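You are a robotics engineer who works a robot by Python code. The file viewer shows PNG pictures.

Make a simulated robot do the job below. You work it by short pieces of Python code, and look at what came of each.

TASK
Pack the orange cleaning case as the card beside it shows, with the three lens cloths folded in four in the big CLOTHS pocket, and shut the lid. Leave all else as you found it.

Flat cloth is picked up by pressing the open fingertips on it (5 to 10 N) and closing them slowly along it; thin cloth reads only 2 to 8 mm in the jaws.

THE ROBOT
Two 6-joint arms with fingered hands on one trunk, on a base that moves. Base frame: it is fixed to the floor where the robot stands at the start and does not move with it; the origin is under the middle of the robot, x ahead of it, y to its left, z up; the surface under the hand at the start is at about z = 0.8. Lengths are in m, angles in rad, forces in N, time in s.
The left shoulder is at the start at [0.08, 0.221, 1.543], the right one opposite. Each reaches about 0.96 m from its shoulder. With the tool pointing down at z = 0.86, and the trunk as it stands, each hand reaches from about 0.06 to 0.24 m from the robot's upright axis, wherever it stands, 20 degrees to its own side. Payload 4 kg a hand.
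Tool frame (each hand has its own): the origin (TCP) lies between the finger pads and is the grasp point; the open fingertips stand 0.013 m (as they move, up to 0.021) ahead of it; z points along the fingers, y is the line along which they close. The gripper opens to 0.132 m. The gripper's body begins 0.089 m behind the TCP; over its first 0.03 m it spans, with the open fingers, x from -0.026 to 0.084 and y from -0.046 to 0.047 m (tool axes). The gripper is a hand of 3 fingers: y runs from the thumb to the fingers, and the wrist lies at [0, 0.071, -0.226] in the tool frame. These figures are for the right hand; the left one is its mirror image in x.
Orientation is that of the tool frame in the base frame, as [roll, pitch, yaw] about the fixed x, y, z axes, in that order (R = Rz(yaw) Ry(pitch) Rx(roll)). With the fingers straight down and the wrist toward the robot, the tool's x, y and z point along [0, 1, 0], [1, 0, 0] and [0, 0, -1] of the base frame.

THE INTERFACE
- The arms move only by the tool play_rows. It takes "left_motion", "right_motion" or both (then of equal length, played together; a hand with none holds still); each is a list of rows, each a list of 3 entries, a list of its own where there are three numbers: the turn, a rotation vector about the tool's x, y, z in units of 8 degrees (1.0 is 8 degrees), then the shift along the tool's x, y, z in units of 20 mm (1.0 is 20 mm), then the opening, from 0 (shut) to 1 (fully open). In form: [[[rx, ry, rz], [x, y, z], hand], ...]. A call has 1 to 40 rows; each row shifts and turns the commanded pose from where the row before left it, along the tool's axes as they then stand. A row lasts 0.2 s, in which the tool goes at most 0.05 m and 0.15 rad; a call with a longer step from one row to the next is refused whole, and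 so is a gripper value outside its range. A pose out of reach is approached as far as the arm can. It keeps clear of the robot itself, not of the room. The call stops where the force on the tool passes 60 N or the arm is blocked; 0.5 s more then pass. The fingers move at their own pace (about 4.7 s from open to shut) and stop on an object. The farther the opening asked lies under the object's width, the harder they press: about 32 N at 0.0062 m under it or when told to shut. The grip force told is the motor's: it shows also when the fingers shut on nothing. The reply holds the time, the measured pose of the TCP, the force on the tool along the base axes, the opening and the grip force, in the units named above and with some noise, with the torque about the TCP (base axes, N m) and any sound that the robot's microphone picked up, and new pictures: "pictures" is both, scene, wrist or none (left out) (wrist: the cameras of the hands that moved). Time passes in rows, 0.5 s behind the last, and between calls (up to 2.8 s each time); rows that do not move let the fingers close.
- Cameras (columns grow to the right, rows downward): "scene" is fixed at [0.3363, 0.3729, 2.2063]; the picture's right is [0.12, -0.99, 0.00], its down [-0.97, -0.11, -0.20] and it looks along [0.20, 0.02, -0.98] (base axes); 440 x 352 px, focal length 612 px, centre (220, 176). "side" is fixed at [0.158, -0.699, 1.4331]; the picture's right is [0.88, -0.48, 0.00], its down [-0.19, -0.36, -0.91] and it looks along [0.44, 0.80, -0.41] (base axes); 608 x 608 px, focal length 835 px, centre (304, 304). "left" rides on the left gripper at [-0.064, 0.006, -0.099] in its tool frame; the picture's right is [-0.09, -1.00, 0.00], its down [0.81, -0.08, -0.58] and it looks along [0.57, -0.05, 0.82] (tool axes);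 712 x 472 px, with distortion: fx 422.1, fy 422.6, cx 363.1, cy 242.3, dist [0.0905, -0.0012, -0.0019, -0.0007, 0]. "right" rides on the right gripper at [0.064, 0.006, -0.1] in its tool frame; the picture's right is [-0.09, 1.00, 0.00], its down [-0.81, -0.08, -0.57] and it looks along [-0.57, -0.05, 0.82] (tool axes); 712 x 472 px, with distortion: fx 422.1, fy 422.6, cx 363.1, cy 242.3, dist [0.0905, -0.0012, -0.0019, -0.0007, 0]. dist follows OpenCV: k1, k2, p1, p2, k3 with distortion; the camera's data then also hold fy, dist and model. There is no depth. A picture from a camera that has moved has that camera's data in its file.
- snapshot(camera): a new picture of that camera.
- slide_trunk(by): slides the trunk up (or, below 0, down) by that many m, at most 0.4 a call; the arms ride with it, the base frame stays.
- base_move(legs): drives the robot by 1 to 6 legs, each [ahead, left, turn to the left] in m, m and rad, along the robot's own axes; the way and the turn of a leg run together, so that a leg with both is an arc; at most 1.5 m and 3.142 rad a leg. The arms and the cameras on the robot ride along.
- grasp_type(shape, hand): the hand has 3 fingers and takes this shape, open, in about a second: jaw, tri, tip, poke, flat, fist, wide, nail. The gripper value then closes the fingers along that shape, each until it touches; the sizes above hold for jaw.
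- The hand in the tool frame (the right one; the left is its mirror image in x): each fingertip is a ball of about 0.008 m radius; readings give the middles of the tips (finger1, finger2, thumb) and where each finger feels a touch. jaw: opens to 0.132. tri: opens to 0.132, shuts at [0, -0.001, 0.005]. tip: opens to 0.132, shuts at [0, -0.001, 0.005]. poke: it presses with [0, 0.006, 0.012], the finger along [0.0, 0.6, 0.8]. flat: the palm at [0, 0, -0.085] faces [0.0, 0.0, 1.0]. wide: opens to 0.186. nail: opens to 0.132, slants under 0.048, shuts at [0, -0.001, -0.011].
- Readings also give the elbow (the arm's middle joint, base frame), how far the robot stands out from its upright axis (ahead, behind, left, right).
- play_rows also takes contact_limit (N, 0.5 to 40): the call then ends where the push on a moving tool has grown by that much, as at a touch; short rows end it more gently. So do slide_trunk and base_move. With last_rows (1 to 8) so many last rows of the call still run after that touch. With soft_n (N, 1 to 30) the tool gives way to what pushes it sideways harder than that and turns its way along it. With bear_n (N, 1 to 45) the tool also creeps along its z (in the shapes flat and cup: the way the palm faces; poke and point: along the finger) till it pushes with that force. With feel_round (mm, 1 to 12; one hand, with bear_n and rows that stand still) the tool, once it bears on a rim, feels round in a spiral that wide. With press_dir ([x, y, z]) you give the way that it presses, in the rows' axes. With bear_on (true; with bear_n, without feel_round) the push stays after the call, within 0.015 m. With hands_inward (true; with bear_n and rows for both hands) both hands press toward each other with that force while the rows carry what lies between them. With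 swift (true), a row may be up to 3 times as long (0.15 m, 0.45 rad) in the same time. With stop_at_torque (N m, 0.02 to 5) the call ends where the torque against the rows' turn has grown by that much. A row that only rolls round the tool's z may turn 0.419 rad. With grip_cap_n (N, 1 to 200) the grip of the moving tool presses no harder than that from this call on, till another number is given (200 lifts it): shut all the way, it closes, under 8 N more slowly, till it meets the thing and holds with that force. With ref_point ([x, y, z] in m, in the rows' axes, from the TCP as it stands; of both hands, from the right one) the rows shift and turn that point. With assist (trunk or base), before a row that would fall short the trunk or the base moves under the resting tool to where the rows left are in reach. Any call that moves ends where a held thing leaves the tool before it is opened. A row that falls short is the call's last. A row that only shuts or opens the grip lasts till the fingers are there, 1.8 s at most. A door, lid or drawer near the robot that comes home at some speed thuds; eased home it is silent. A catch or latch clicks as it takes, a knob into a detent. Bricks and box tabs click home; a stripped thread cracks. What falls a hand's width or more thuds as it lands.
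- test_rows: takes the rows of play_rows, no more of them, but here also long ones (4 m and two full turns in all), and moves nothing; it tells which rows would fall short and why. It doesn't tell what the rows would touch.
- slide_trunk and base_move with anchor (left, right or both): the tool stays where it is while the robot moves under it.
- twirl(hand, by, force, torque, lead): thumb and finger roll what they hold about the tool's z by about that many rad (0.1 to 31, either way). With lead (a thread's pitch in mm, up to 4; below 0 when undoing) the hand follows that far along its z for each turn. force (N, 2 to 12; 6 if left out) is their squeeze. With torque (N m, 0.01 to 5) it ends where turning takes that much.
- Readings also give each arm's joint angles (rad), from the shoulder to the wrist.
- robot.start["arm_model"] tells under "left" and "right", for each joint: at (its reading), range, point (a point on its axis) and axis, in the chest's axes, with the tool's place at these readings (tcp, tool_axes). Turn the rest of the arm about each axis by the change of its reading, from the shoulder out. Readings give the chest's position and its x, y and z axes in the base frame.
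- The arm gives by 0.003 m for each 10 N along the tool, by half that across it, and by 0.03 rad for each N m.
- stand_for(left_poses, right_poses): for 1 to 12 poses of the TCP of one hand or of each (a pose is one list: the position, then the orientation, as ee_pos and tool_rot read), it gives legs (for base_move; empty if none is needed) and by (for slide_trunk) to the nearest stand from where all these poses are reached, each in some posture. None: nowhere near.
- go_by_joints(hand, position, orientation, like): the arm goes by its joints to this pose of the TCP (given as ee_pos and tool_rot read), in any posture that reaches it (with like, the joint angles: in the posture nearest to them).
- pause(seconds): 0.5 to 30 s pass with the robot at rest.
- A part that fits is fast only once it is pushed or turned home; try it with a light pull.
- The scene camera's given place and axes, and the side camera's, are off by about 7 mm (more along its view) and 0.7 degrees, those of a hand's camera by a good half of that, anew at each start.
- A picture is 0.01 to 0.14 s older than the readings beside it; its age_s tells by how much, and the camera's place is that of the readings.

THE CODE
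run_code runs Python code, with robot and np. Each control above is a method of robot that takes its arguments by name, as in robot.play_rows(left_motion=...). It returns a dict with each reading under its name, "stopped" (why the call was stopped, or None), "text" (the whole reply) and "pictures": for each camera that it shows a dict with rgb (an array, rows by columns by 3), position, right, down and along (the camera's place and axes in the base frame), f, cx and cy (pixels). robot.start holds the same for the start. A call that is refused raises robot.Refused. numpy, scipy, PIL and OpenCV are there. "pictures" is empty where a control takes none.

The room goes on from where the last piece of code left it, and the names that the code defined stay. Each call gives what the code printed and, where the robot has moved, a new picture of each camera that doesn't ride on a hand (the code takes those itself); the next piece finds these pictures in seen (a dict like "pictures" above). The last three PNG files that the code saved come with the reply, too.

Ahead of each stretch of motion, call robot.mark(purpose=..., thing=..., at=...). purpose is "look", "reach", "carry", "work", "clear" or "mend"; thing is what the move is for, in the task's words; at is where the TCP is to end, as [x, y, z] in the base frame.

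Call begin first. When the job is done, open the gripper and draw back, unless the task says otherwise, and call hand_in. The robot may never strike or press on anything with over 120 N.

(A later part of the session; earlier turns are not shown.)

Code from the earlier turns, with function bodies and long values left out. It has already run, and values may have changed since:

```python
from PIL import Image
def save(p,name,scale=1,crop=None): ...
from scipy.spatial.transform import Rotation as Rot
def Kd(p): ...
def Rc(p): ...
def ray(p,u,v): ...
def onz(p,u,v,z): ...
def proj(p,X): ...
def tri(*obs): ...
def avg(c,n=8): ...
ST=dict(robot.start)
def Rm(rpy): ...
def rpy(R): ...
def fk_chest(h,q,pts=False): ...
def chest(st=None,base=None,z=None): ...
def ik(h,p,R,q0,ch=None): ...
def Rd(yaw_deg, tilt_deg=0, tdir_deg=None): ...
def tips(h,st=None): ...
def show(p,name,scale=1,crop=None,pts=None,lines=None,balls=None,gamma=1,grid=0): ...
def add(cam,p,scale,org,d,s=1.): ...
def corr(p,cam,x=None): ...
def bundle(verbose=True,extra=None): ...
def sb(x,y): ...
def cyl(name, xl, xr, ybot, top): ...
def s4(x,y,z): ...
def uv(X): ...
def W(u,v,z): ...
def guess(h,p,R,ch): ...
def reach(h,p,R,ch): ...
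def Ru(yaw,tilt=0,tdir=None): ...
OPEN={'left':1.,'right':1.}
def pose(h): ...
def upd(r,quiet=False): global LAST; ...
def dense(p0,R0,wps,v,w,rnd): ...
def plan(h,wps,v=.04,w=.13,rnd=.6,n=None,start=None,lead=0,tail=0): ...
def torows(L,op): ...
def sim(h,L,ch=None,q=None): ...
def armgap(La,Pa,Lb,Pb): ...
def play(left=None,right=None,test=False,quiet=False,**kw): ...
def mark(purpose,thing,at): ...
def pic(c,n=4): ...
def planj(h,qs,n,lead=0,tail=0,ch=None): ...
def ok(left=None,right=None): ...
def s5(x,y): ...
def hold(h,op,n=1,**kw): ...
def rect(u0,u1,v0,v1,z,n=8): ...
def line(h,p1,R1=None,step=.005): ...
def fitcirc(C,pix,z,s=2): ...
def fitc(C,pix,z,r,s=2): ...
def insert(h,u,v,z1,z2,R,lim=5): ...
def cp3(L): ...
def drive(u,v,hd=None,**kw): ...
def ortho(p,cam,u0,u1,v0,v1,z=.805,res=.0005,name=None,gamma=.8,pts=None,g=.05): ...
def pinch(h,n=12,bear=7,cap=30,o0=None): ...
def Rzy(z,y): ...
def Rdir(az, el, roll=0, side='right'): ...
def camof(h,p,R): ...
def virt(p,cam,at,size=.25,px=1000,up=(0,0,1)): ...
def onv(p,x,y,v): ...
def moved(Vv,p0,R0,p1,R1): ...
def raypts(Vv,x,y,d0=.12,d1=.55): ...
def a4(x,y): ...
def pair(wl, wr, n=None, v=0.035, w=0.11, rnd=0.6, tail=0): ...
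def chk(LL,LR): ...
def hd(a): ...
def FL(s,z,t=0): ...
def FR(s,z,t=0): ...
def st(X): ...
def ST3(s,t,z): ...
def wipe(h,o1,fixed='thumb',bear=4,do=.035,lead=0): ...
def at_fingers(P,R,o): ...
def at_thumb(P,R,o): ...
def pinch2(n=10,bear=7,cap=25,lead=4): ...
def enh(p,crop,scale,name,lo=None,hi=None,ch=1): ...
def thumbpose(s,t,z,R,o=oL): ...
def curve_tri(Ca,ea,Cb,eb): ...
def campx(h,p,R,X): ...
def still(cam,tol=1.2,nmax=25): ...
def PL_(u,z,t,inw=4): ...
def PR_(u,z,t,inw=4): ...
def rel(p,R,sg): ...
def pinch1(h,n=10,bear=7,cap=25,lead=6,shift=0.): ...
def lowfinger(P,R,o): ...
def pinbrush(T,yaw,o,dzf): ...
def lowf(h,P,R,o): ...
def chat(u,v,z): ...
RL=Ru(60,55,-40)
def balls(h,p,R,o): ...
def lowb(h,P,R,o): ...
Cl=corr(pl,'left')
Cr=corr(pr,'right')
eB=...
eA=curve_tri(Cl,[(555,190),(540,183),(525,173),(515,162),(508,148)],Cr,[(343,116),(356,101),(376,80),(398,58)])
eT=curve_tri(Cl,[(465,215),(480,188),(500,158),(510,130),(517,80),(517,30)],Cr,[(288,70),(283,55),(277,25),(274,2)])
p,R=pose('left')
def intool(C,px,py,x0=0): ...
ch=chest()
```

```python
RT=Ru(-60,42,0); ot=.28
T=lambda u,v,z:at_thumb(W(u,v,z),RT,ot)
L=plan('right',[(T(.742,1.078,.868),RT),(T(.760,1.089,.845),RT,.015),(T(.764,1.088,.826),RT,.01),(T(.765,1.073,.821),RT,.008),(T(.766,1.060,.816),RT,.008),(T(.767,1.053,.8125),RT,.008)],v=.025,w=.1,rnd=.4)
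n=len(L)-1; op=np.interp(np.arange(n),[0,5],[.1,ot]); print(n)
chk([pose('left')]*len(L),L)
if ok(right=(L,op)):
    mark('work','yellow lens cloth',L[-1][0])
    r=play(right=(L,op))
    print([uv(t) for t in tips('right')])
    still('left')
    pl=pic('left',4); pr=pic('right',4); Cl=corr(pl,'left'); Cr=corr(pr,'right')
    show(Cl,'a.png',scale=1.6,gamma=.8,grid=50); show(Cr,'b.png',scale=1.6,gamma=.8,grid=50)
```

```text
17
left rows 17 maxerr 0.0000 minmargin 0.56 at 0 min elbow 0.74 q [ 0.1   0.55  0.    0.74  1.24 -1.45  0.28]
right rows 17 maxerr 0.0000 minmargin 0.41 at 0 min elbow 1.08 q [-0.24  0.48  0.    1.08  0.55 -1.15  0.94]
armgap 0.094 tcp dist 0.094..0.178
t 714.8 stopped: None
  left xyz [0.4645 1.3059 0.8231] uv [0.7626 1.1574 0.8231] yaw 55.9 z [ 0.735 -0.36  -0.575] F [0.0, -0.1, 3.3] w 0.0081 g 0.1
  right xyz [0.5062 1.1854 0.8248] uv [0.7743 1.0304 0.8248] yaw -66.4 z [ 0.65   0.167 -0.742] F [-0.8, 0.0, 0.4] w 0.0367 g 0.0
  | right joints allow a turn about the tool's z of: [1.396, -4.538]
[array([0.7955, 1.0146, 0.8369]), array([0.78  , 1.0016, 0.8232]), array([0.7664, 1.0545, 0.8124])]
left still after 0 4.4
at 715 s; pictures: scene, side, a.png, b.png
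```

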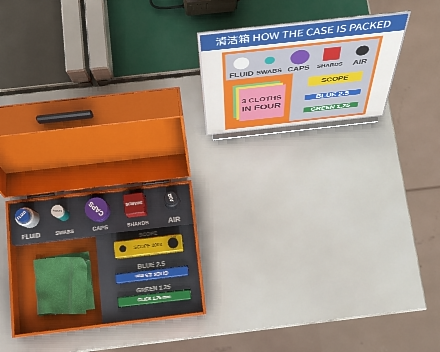

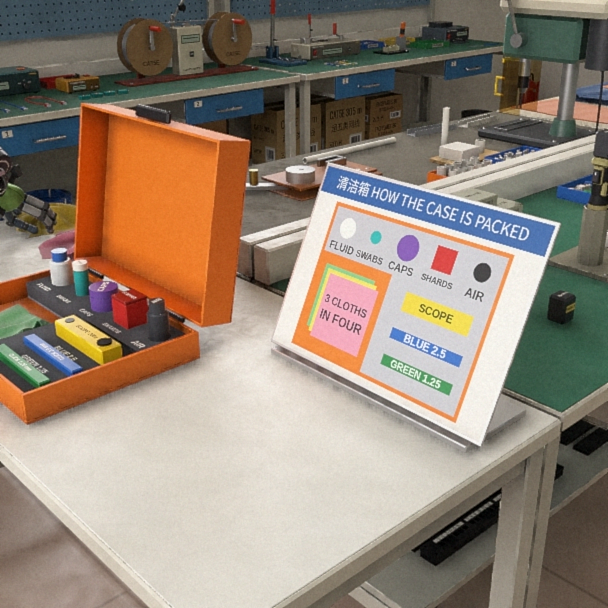

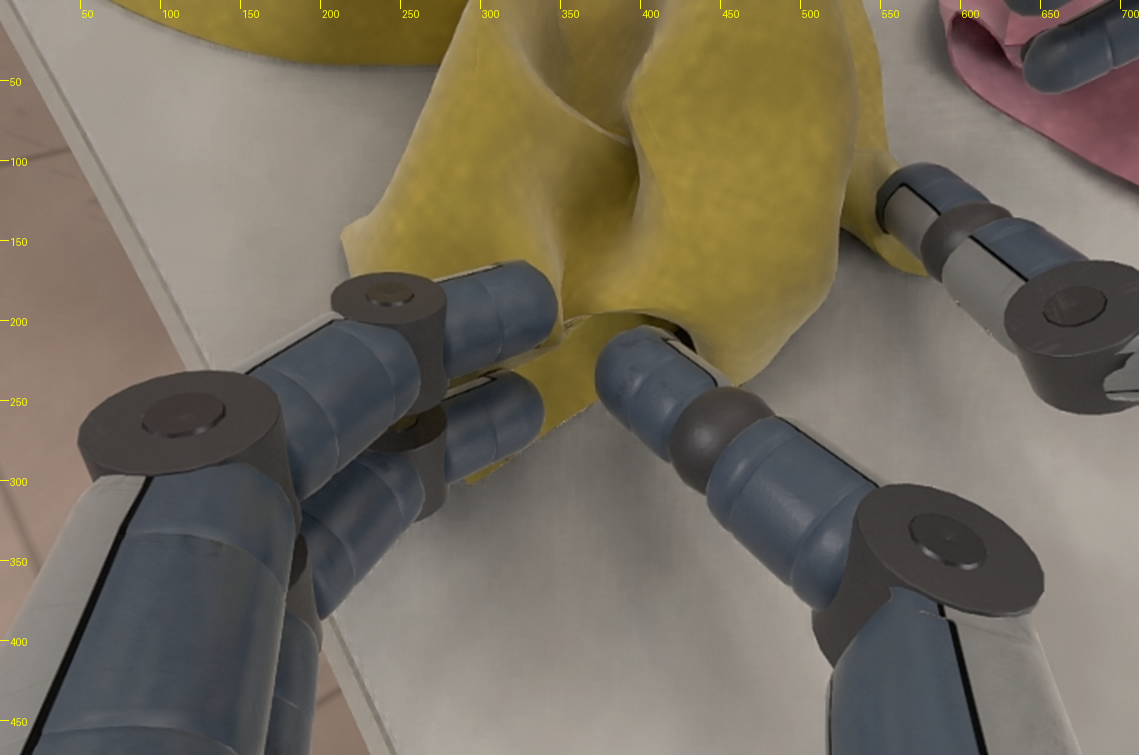

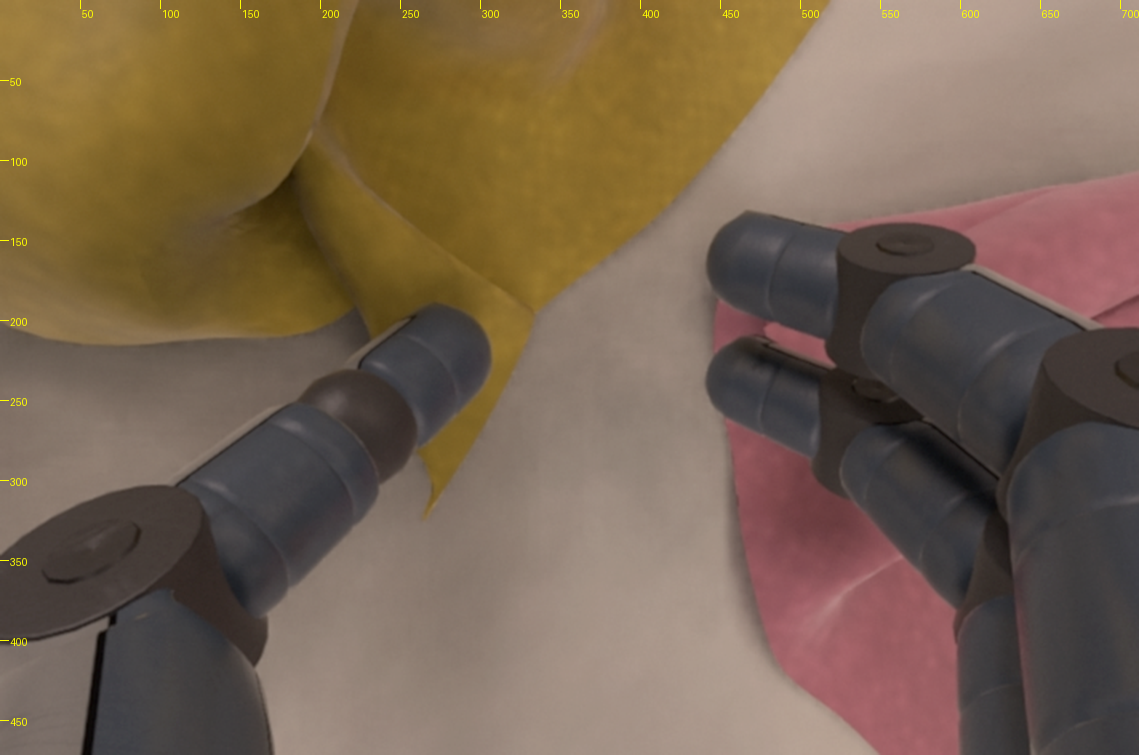

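```python
show(Cr,'a.png',scale=4.5,crop=(130,70,390,340),gamma=.6,grid=20)
show(Cl,'b.png',scale=6,crop=(490,60,660,220),gamma=.6,grid=20)
ortho(pr,'right',.72,.86,.99,1.14,z=.803,res=.00015,name='c.png',gamma=.65,g=.02)
X,e=tri((Cr,264,325),(Cl,600,190)); print(uv(onz(Cr,264,325,.802)),uv(onz(Cr,334,195,.802)),uv(onz(Cr,230,205,.802)))
```

```text
[0.7361 1.0463 0.802 ] [0.7812 1.0393 0.802 ] [0.7666 1.0676 0.802 ]
at 715 s; pictures: a.png, b.png, c.png
```

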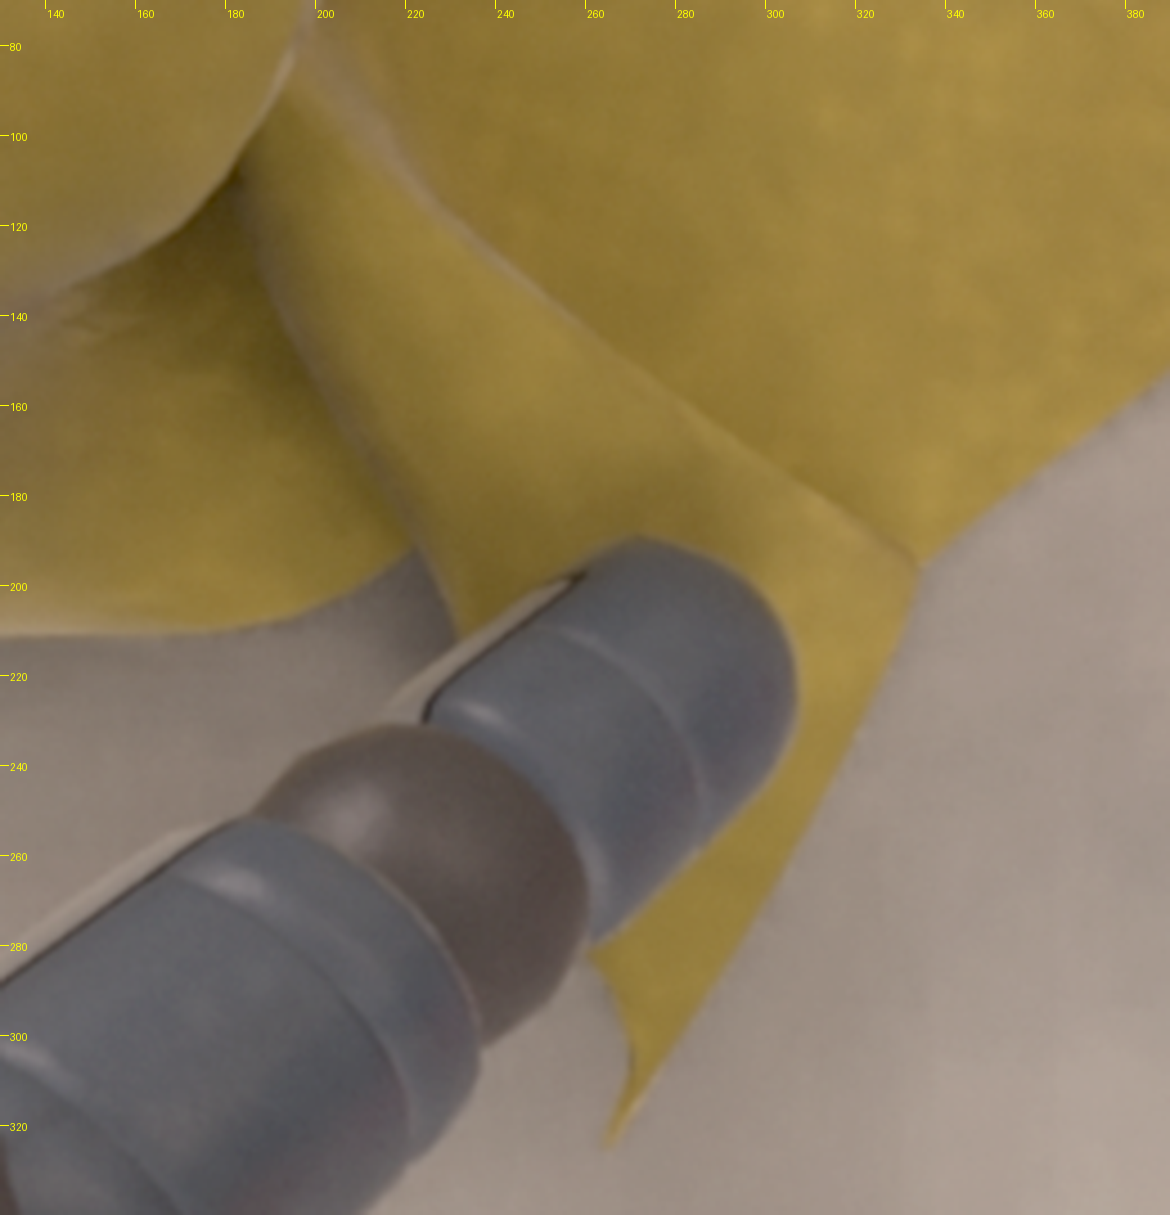

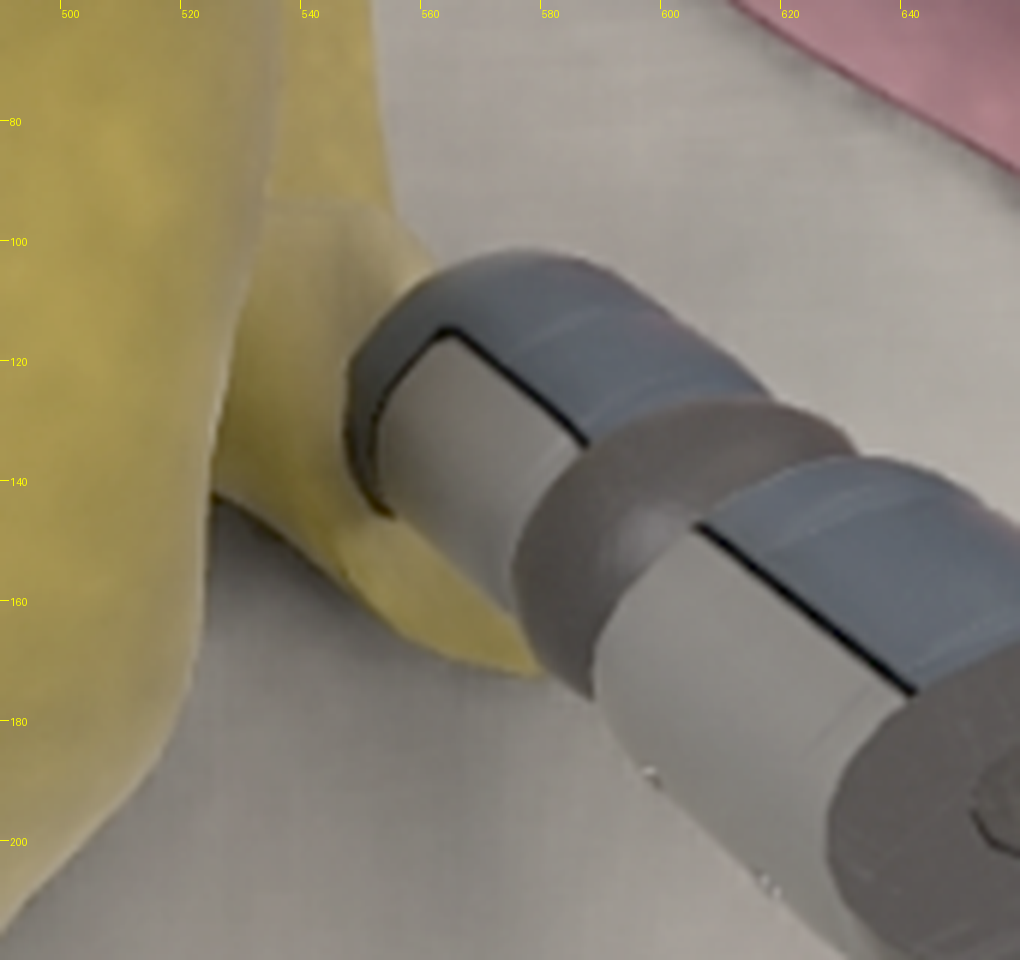

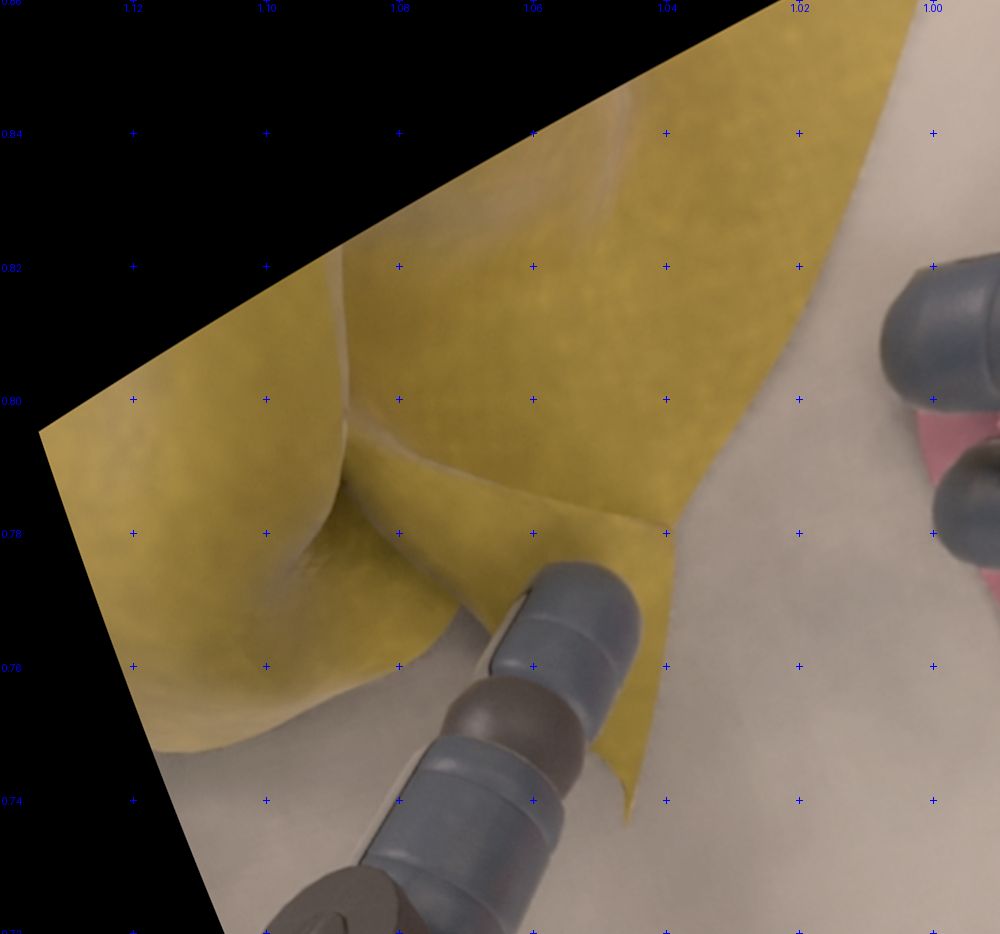

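```python
oL=OPEN['left']; oR=OPEN['right']
def tipoff(h,k):
    p,R=pose(h); return R.T@(np.array(tips(h)[k])-p)
offL=tipoff('left',1); offR=tipoff('right',2); print(offL,offR)
BL=lambda u,v,z,R:(W(u,v,z)-R@offL,R); BR=lambda u,v,z,R:(W(u,v,z)-R@offR,R)
zl=uv(tips('left')[1])[2]; print(zl,uv(tips('left')[1]))
LL,LR=pair([BL(.762,1.168,zl,RL)+(.004,),BL(.70,1.186,zl,Ru(52,55,-48))+(.02,),BL(.61,1.19,zl,Ru(45,55,-55))+(.02,)],
           [BR(.766,1.0535,.8105,RT),BR(.70,1.035,.8105,RT),BR(.61,1.012,.8105,RT)],rnd=.4)
chk(LL,LR)
if ok(left=LL,right=LR):
    mark('work','yellow lens cloth',LR[-1][0])
    r=play(left=LL,right=LR)
    print([uv(t) for t in tips('left')],[uv(t) for t in tips('right')])
    still('left')
    pl=pic('left',4); pr=pic('right',4); Cl=corr(pl,'left'); Cr=corr(pr,'right')
    show(Cl,'a.png',scale=1.6,gamma=.8,grid=50); show(Cr,'b.png',scale=1.6,gamma=.8,grid=50)
```

```text
[0.0118 0.0113 0.0047] [-0.0002 -0.0279  0.004 ]
0.8092939814407316 [0.7654 1.1669 0.8093]
left rows 11 maxerr 0.0000 minmargin 0.14 at 11 min elbow 0.75 q [ 0.23  0.19  0.    1.28  1.16 -1.87  0.31]
right rows 11 maxerr 0.0000 minmargin 0.71 at 11 min elbow 1.08 q [-0.24  0.01  0.    1.71  0.52 -1.3   1.03]
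armgap 0.128 tcp dist 0.128..0.194
t 717.7 stopped: None
  left xyz [0.3052 1.2918 0.823 ] uv [0.6045 1.1817 0.823 ] yaw 40.5 z [ 0.613 -0.543 -0.574] F [0.8, -0.9, 1.5] w 0.0082 g 0.1
  right xyz [0.3645 1.1082 0.825 ] uv [0.6183 0.9893 0.825 ] yaw -67.0 z [ 0.65   0.156 -0.744] F [-0.1, 0.1, 2.9] w 0.0361 g 0.1
  | right_touch: [-, -, [-0.0044, -0.0296, 0.0155]]
  | left joints allow a turn about the tool's z of: [3.316, -2.443]
  | right joints allow a turn about the tool's z of: [1.396, -4.363]
[array([0.621 , 1.1815, 0.8283]), array([0.6097, 1.1901, 0.8092]), array([0.5968, 1.1704, 0.8225])] [array([0.6393, 0.9732, 0.8371]), array([0.6237, 0.9604, 0.8235]), array([0.6106, 1.0133, 0.8126])]
left still after 3 3.6
at 718 s; pictures: scene, side, a.png, b.png
```

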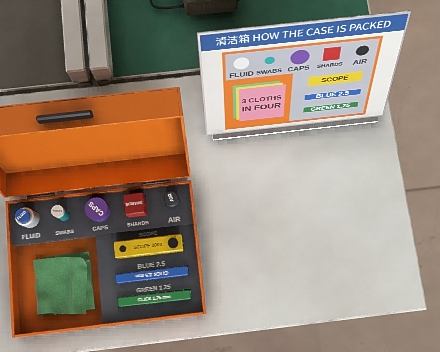

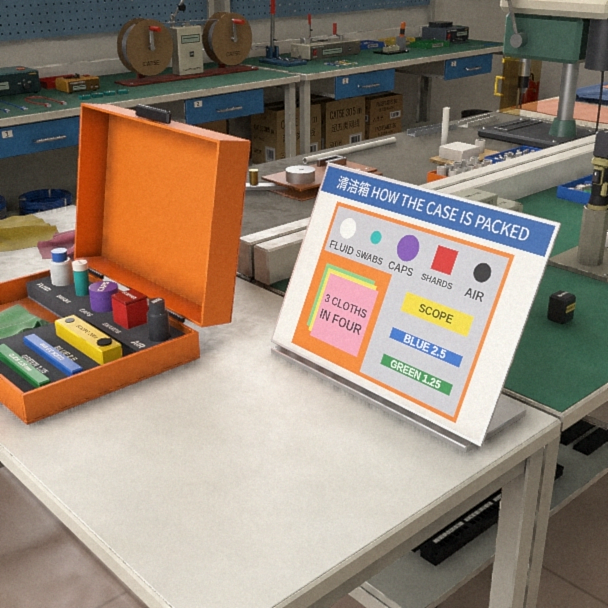

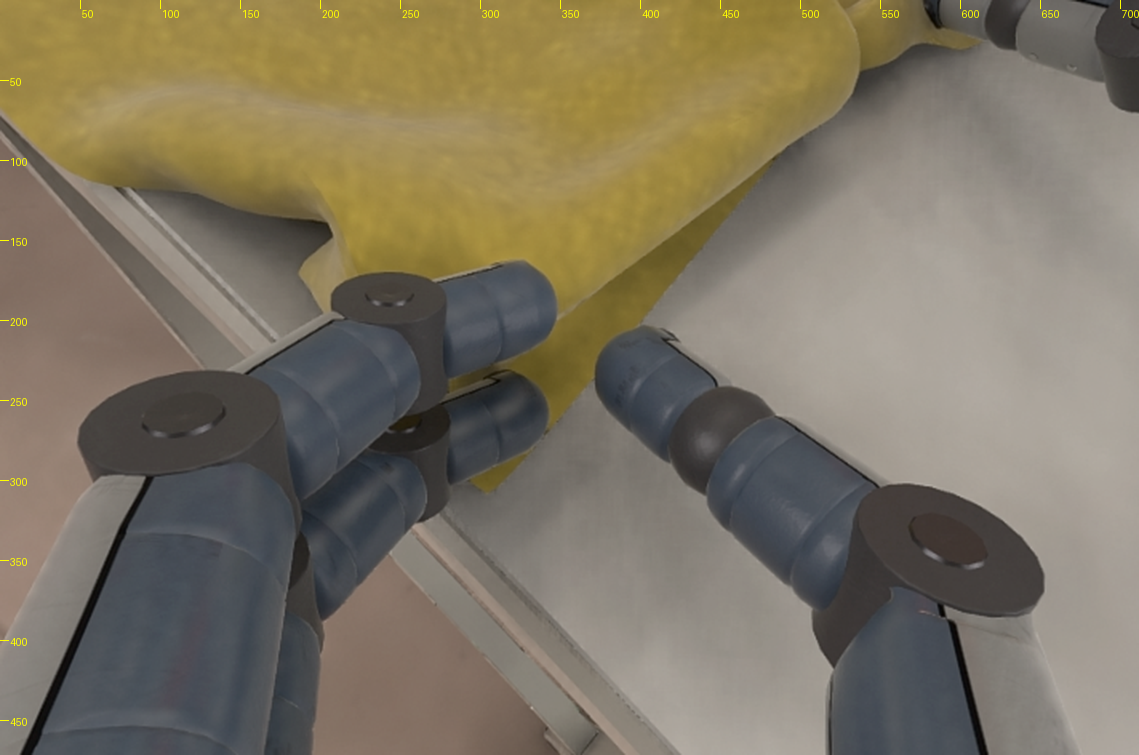

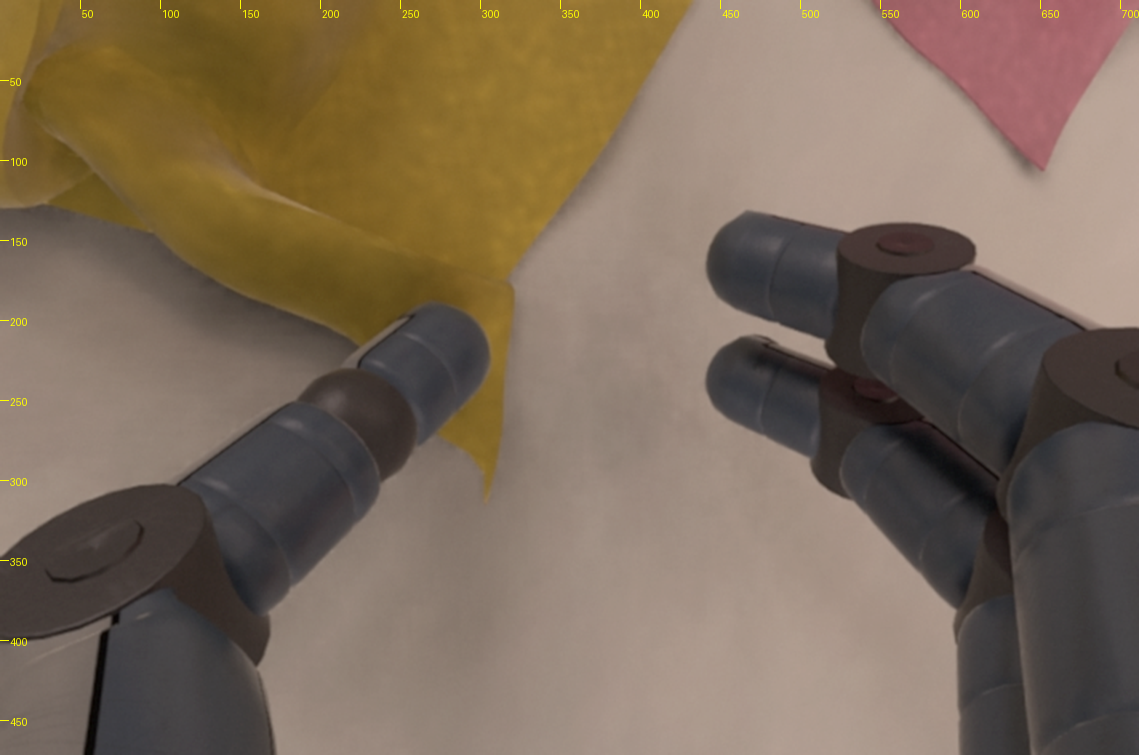

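```python
R2=Ru(52,55,-48)
LL,LR=pair([BL(.60,1.189,.8085,Ru(46,55,-54))+(.005,),BL(.50,1.178,.8085,R2)+(.018,)],
           [BR(.60,1.008,.8118,RT),BR(.50,.968,.8112,RT)],rnd=.4)
chk(LL,LR)
if ok(left=LL,right=LR):
    mark('work','yellow lens cloth',LR[-1][0])
    r=play(left=LL,right=LR)
    print([uv(t) for t in tips('left')],[uv(t) for t in tips('right')])
    still('left')
    pl=pic('left',4); pr=pic('right',4); Cl=corr(pl,'left'); Cr=corr(pr,'right')
    show(Cl,'a.png',scale=1.6,gamma=.8,grid=50); show(Cr,'b.png',scale=1.6,gamma=.8,grid=50)
```

```text
left rows 10 maxerr 0.0000 minmargin 0.13 at 0 min elbow 1.28 q [ 0.26 -0.17  0.    1.69  1.19 -1.8   0.39]
right rows 10 maxerr 0.0000 minmargin 0.56 at 10 min elbow 1.71 q [-0.17 -0.3   0.    2.01  0.54 -1.32  0.96]
armgap 0.193 tcp dist 0.193..0.225
t 720.4 stopped: None
  left xyz [0.2028 1.2525 0.8227] uv [0.4957 1.168  0.8227] yaw 47.7 z [ 0.679 -0.463 -0.57 ] F [1.3, -2.9, 3.1] w 0.0081 g 0.0
  right xyz [0.2677 1.039  0.8247] uv [0.5078 0.9452 0.8247] yaw -67.2 z [ 0.653  0.162 -0.74 ] F [0.9, 2.7, 5.8] w 0.0364 g 0.1
  | right_touch: [-, -, [-0.0053, -0.0315, 0.0149]]
  | left joints allow a turn about the tool's z of: [3.491, -2.443]
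  | right joints allow a turn about the tool's z of: [1.396, -4.538]
[array([0.5121, 1.1698, 0.828 ]), array([0.4998, 1.1758, 0.8085]), array([0.4895, 1.1558, 0.8222])] [array([0.5287, 0.929 , 0.8368]), array([0.5131, 0.9163, 0.823 ]), array([0.5002, 0.9693, 0.8124])]
left still after 0 2.6
at 720 s; pictures: scene, side, a.png, b.png
```

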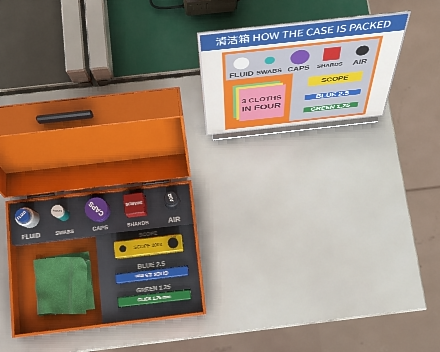

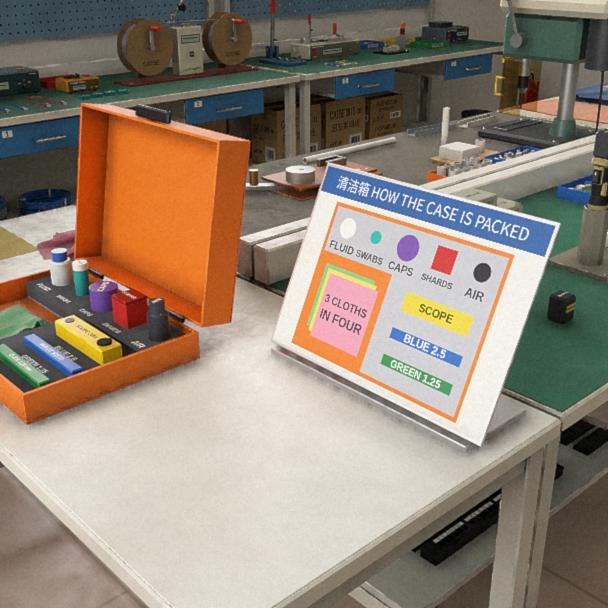

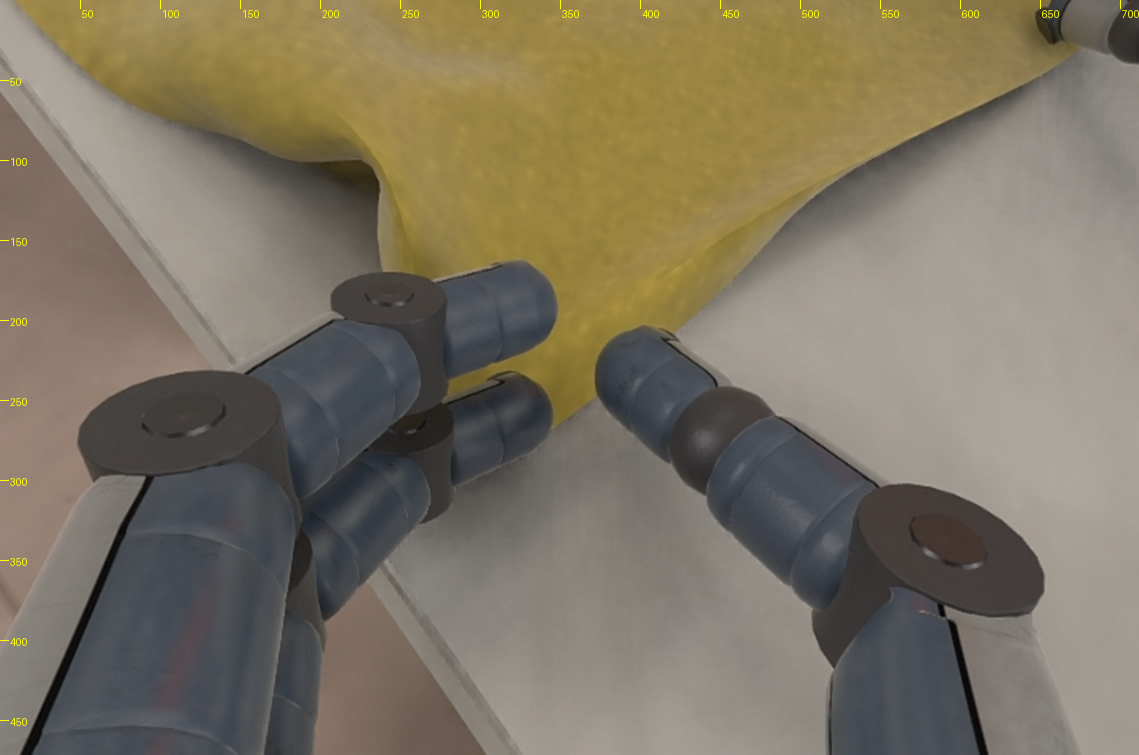

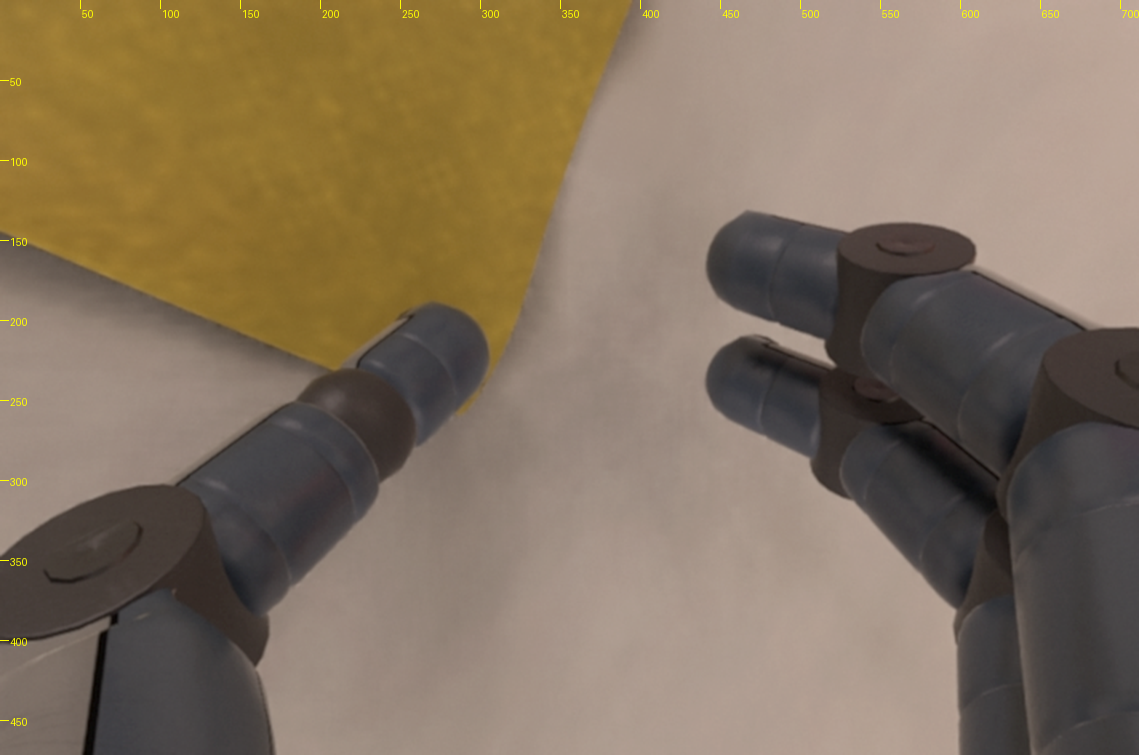

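```python
show(Cl,'a.png',scale=3.6,crop=(370,0,712,240),gamma=.7,grid=20)
show(Cr,'b.png',scale=3,crop=(0,60,400,330),gamma=.7,grid=20)
a=ortho(pl,'left',.44,.70,.92,1.24,z=.803,res=.0004,gamma=.7,g=.02); b=ortho(pr,'right',.44,.70,.92,1.24,z=.803,res=.0004,gamma=.7,g=.02)
im=Image.new('RGB',(a.width*2,a.height)); im.paste(a,(0,0)); im.paste(b,(a.width,0)); im.save('c.png')
```

```text
at 720 s; pictures: a.png, b.png, c.png
```

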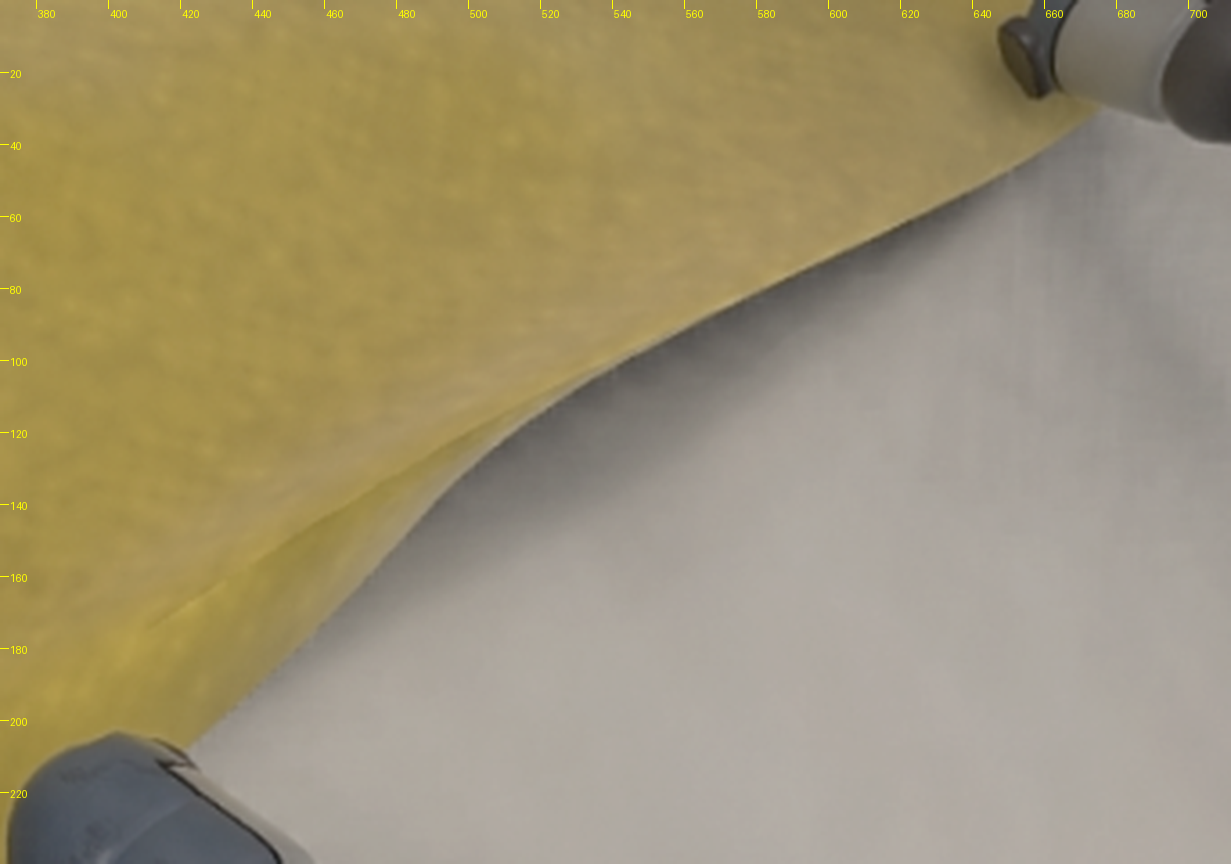

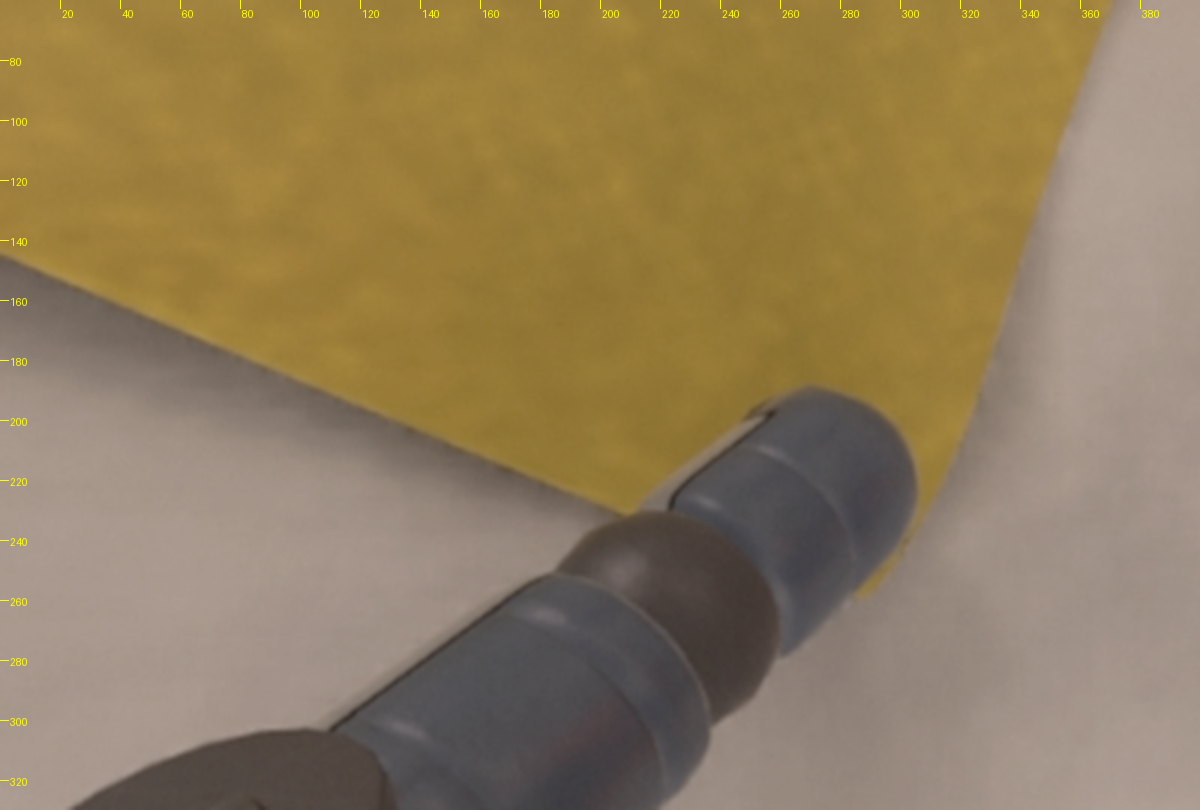

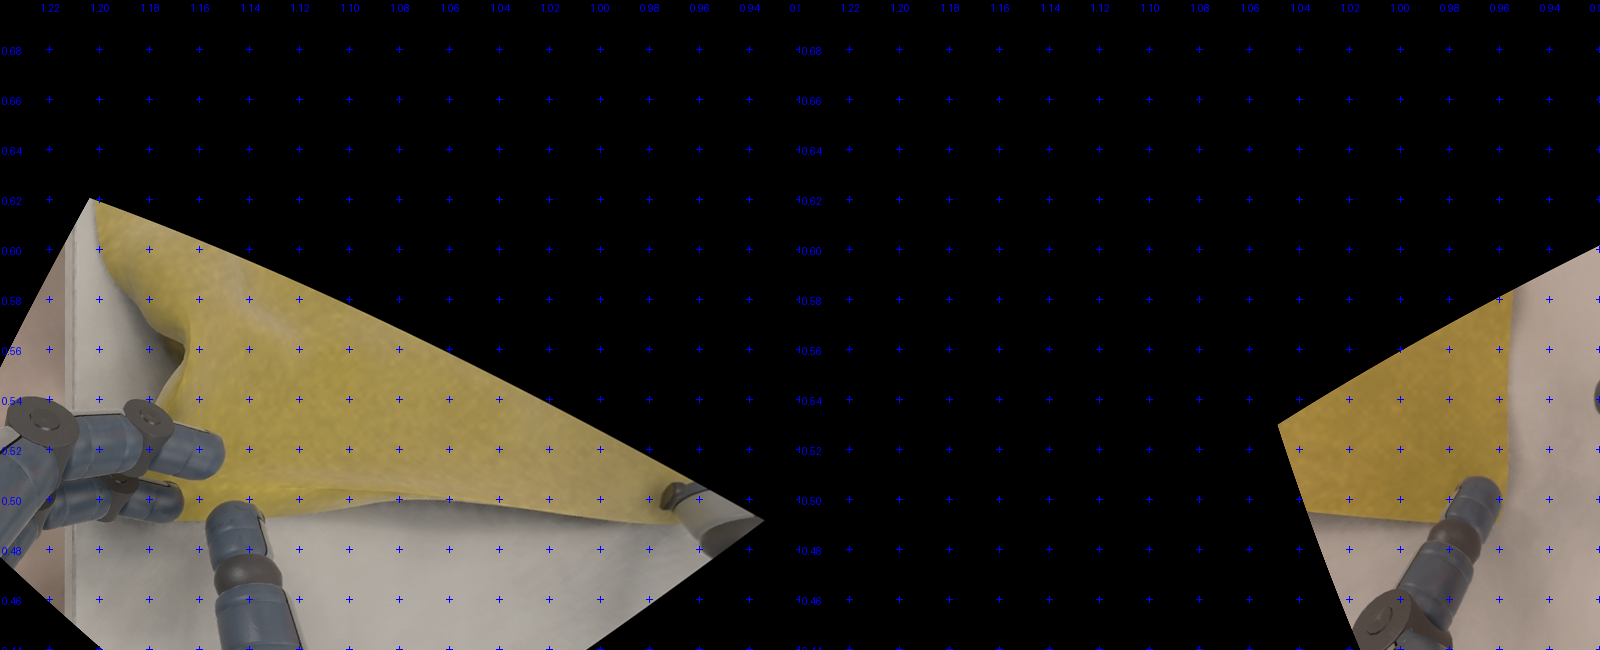

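```python
def prs(p,R): return list(map(float,p))+list(map(float,Rot.from_matrix(R).as_euler('xyz')))
vc=1.075; hf=.095
for t in (30,35,40):
    lp=[prs(*PL_(u,z,t,0)) for u,z in [(.325,.80),(.34,.90)]]; rp=[prs(*PR_(u,z,t,0)) for u,z in [(.325,.80),(.34,.90)]]
    r=robot.stand_for(left_poses=lp,right_poses=rp); print(t,r['text'])
for ub in (0,-.04,-.08,-.12):
    for cz in (1.45,1.52,1.57):
        ch=chat(ub,1.06,cz); print(ub,cz,[round(reach('left',*PL_(.325,.80,t,0),ch)[1],2) for t in (25,30,35,40,45)],[round(reach('right',*PR_(.325,.80,t,0),ch)[1],2) for t in (25,30,35,40,45)])
print({k:ST[k] for k in ST if 'stand' in k or 'ahead' in k})
```

```text
30 legs: []
by: 0.1
35 legs: []
by: 0.1
40 legs: []
by: 0.0
0 1.45 [np.float64(0.24), np.float64(0.35), np.float64(0.46), np.float64(0.57), np.float64(0.63)] [np.float64(0.24), np.float64(0.34), np.float64(0.44), np.float64(0.55), np.float64(0.64)]
0 1.52 [np.float64(0.44), np.float64(0.54), np.float64(0.65), np.float64(0.73), np.float64(0.7)] [np.float64(0.44), np.float64(0.54), np.float64(0.64), np.float64(0.74), np.float64(0.75)]
0 1.57 [np.float64(0.59), np.float64(0.69), np.float64(0.79), np.float64(0.79), np.float64(0.77)] [np.float64(0.59), np.float64(0.69), np.float64(0.79), np.float64(0.84), np.float64(0.82)]
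-0.04 1.45 [np.float64(0.21), np.float64(0.32), np.float64(0.42), np.float64(0.53), np.float64(0.65)] [np.float64(0.22), np.float64(0.32), np.float64(0.42), np.float64(0.52), np.float64(0.62)]
-0.04 1.52 [np.float64(0.41), np.float64(0.52), np.float64(0.62), np.float64(0.73), np.float64(0.78)] [np.float64(0.42), np.float64(0.52), np.float64(0.62), np.float64(0.72), np.float64(0.82)]
-0.04 1.57 [np.float64(0.57), np.float64(0.67), np.float64(0.77), np.float64(0.87), np.float64(0.85)] [np.float64(0.57), np.float64(0.67), np.float64(0.77), np.float64(0.87), np.float64(0.89)]
-0.08 1.45 [np.float64(0.2), np.float64(0.29), np.float64(0.4), np.float64(0.51), np.float64(0.62)] [np.float64(0.2), np.float64(0.3), np.float64(0.4), np.float64(0.5), np.float64(0.61)]
-0.08 1.52 [np.float64(0.4), np.float64(0.5), np.float64(0.6), np.float64(0.71), np.float64(0.82)] [np.float64(0.41), np.float64(0.5), np.float64(0.6), np.float64(0.7), np.float64(0.81)]
-0.08 1.57 [np.float64(0.56), np.float64(0.66), np.float64(0.76), np.float64(0.86), np.float64(0.93)] [np.float64(0.57), np.float64(0.66), np.float64(0.76), np.float64(0.86), np.float64(0.97)]
-0.12 1.45 [np.float64(0.19), np.float64(0.29), np.float64(0.39), np.float64(0.49), np.float64(0.6)] [np.float64(0.2), np.float64(0.29), np.float64(0.39), np.float64(0.49), np.float64(0.59)]
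-0.12 1.52 [np.float64(0.4), np.float64(0.49), np.float64(0.59), np.float64(0.7), np.float64(0.81)] [np.float64(0.41), np.float64(0.5), np.float64(0.6), np.float64(0.7), np.float64(0.8)]
-0.12 1.57 [np.float64(0.57), np.float64(0.66), np.float64(0.76), np.float64(0.86), np.float64(0.97)] [np.float64(0.58), np.float64(0.67), np.float64(0.76), np.float64(0.86), np.float64(0.95)]
{'stands out': [0.5, 0.29, 0.36, 0.3]}
at 720 s; pictures: scene, side
```

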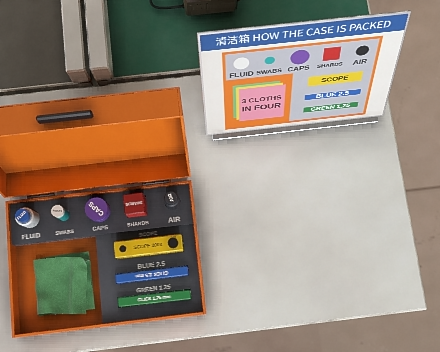

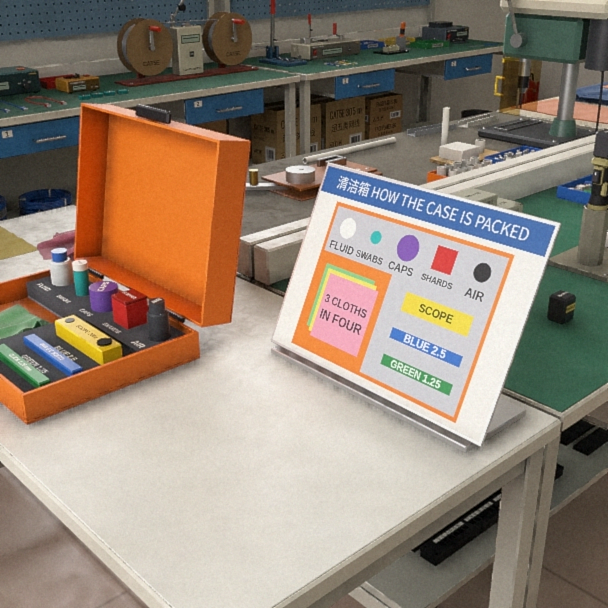

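```python
LL,LR=pair([BL(.425,1.176,.8087,Ru(56,50,-48))+(.02,)],[BR(.425,.971,.8118,Ru(-60,36,0))],rnd=.4)
chk(LL,LR); print(ok(left=LL,right=LR))
for ub in (0,-.02):
    for cz in (1.42,1.46,1.50,1.54):
        ch=chat(ub,1.06,cz); print(ub,cz,[[float(round(reach('left',*PL_(u,z,t,0),ch)[1],2)) for t in (-10,0,10,20)] for u,z in [(.44,.92),(.54,.825)]],float(round(reach('left',*PL_(.325,.8,35,0),ch)[1],2)))
```

```text
left rows 6 maxerr 0.0000 minmargin 0.18 at 6 min elbow 1.68 q [ 0.3  -0.36  0.    1.88  1.16 -1.83  0.48]
right rows 6 maxerr 0.0000 minmargin 0.42 at 6 min elbow 2.01 q [-0.23 -0.44  0.    2.14  0.53 -1.37  1.07]
armgap 0.22 tcp dist 0.220..0.223
True
0 1.42 [[-0.67, -0.58, -0.47, -0.33], [-0.2, -0.2, -0.12, -0.0]] 0.37
0 1.46 [[-0.56, -0.48, -0.36, -0.21], [-1.0, -0.05, 0.0, 0.12]] 0.48
0 1.5 [[-0.45, -0.36, -0.25, -0.1], [-1.0, 0.13, 0.14, 0.24]] 0.59
0 1.54 [[-0.33, -0.25, -0.13, 0.02], [-1.0, -1.0, 0.31, 0.38]] 0.71
-0.02 1.42 [[-0.65, -0.57, -0.46, -0.32], [-0.08, -0.15, -0.09, 0.02]] 0.35
-0.02 1.46 [[-0.54, -0.46, -0.35, -0.21], [-1.0, 0.01, 0.04, 0.14]] 0.47
-0.02 1.5 [[-0.43, -0.35, -0.24, -0.09], [-1.0, -1.0, 0.19, 0.27]] 0.58
-0.02 1.54 [[-0.3, -0.23, -0.12, 0.02], [-1.0, -1.0, 0.25, 0.42]] 0.69
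at 720 s; pictures: scene, side
```

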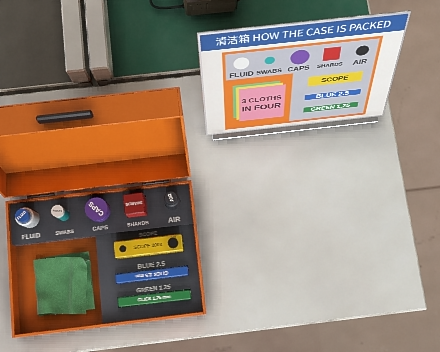

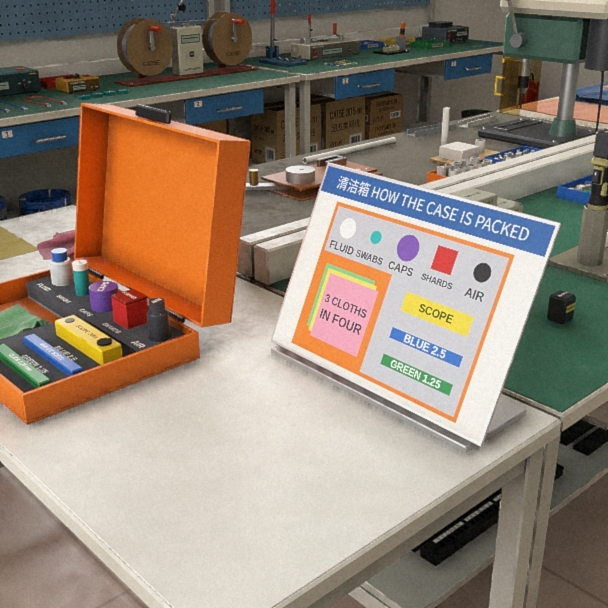

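```python
LL,LR=pair([BL(.405,1.177,.8087,Ru(57,50,-47))+(.02,)],[BR(.405,.972,.8118,Ru(-60,38,0))],rnd=.4)
chk(LL,LR)
if ok(left=LL,right=LR):
    mark('work','yellow lens cloth',W(.372,.95,.825))
    r=play(left=LL,right=LR)
    if not r['stopped']:
        r=drive(0.0,1.057)
    print([uv(t) for t in tips('left')],[uv(t) for t in tips('right')])
    still('left')
    pl=pic('left',4); pr=pic('right',4); Cl=corr(pl,'left'); Cr=corr(pr,'right')
    show(Cl,'a.png',scale=1.6,gamma=.8,grid=50); show(Cr,'b.png',scale=1.6,gamma=.8,grid=50)
```

```text
left rows 7 maxerr 0.0000 minmargin 0.17 at 7 min elbow 1.68 q [ 0.33 -0.41  0.    1.92  1.15 -1.83  0.46]
right rows 7 maxerr 0.0000 minmargin 0.39 at 7 min elbow 2.01 q [-0.27 -0.51  0.    2.18  0.52 -1.29  1.06]
armgap 0.22 tcp dist 0.220..0.223
left hand would fall short: row 6, 7 (row 6: the arm would meet the robot's body; short by 0.007 m and 0.017 rad; the last pose is in reach with the trunk moved by 0.05 m; with assist the robot looks for a place from which the rows are in reach)
left fingertips at the last pose, as now bent (base frame): [[0.129, 1.237, 0.825], [0.112, 1.239, 0.807], [0.11, 1.217, 0.821]]
right fingertips at the last pose, as now bent (base frame): [[0.201, 1.006, 0.831], [0.188, 0.99, 0.818], [0.162, 1.038, 0.808]]
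at 720 s; pictures: scene, side
```

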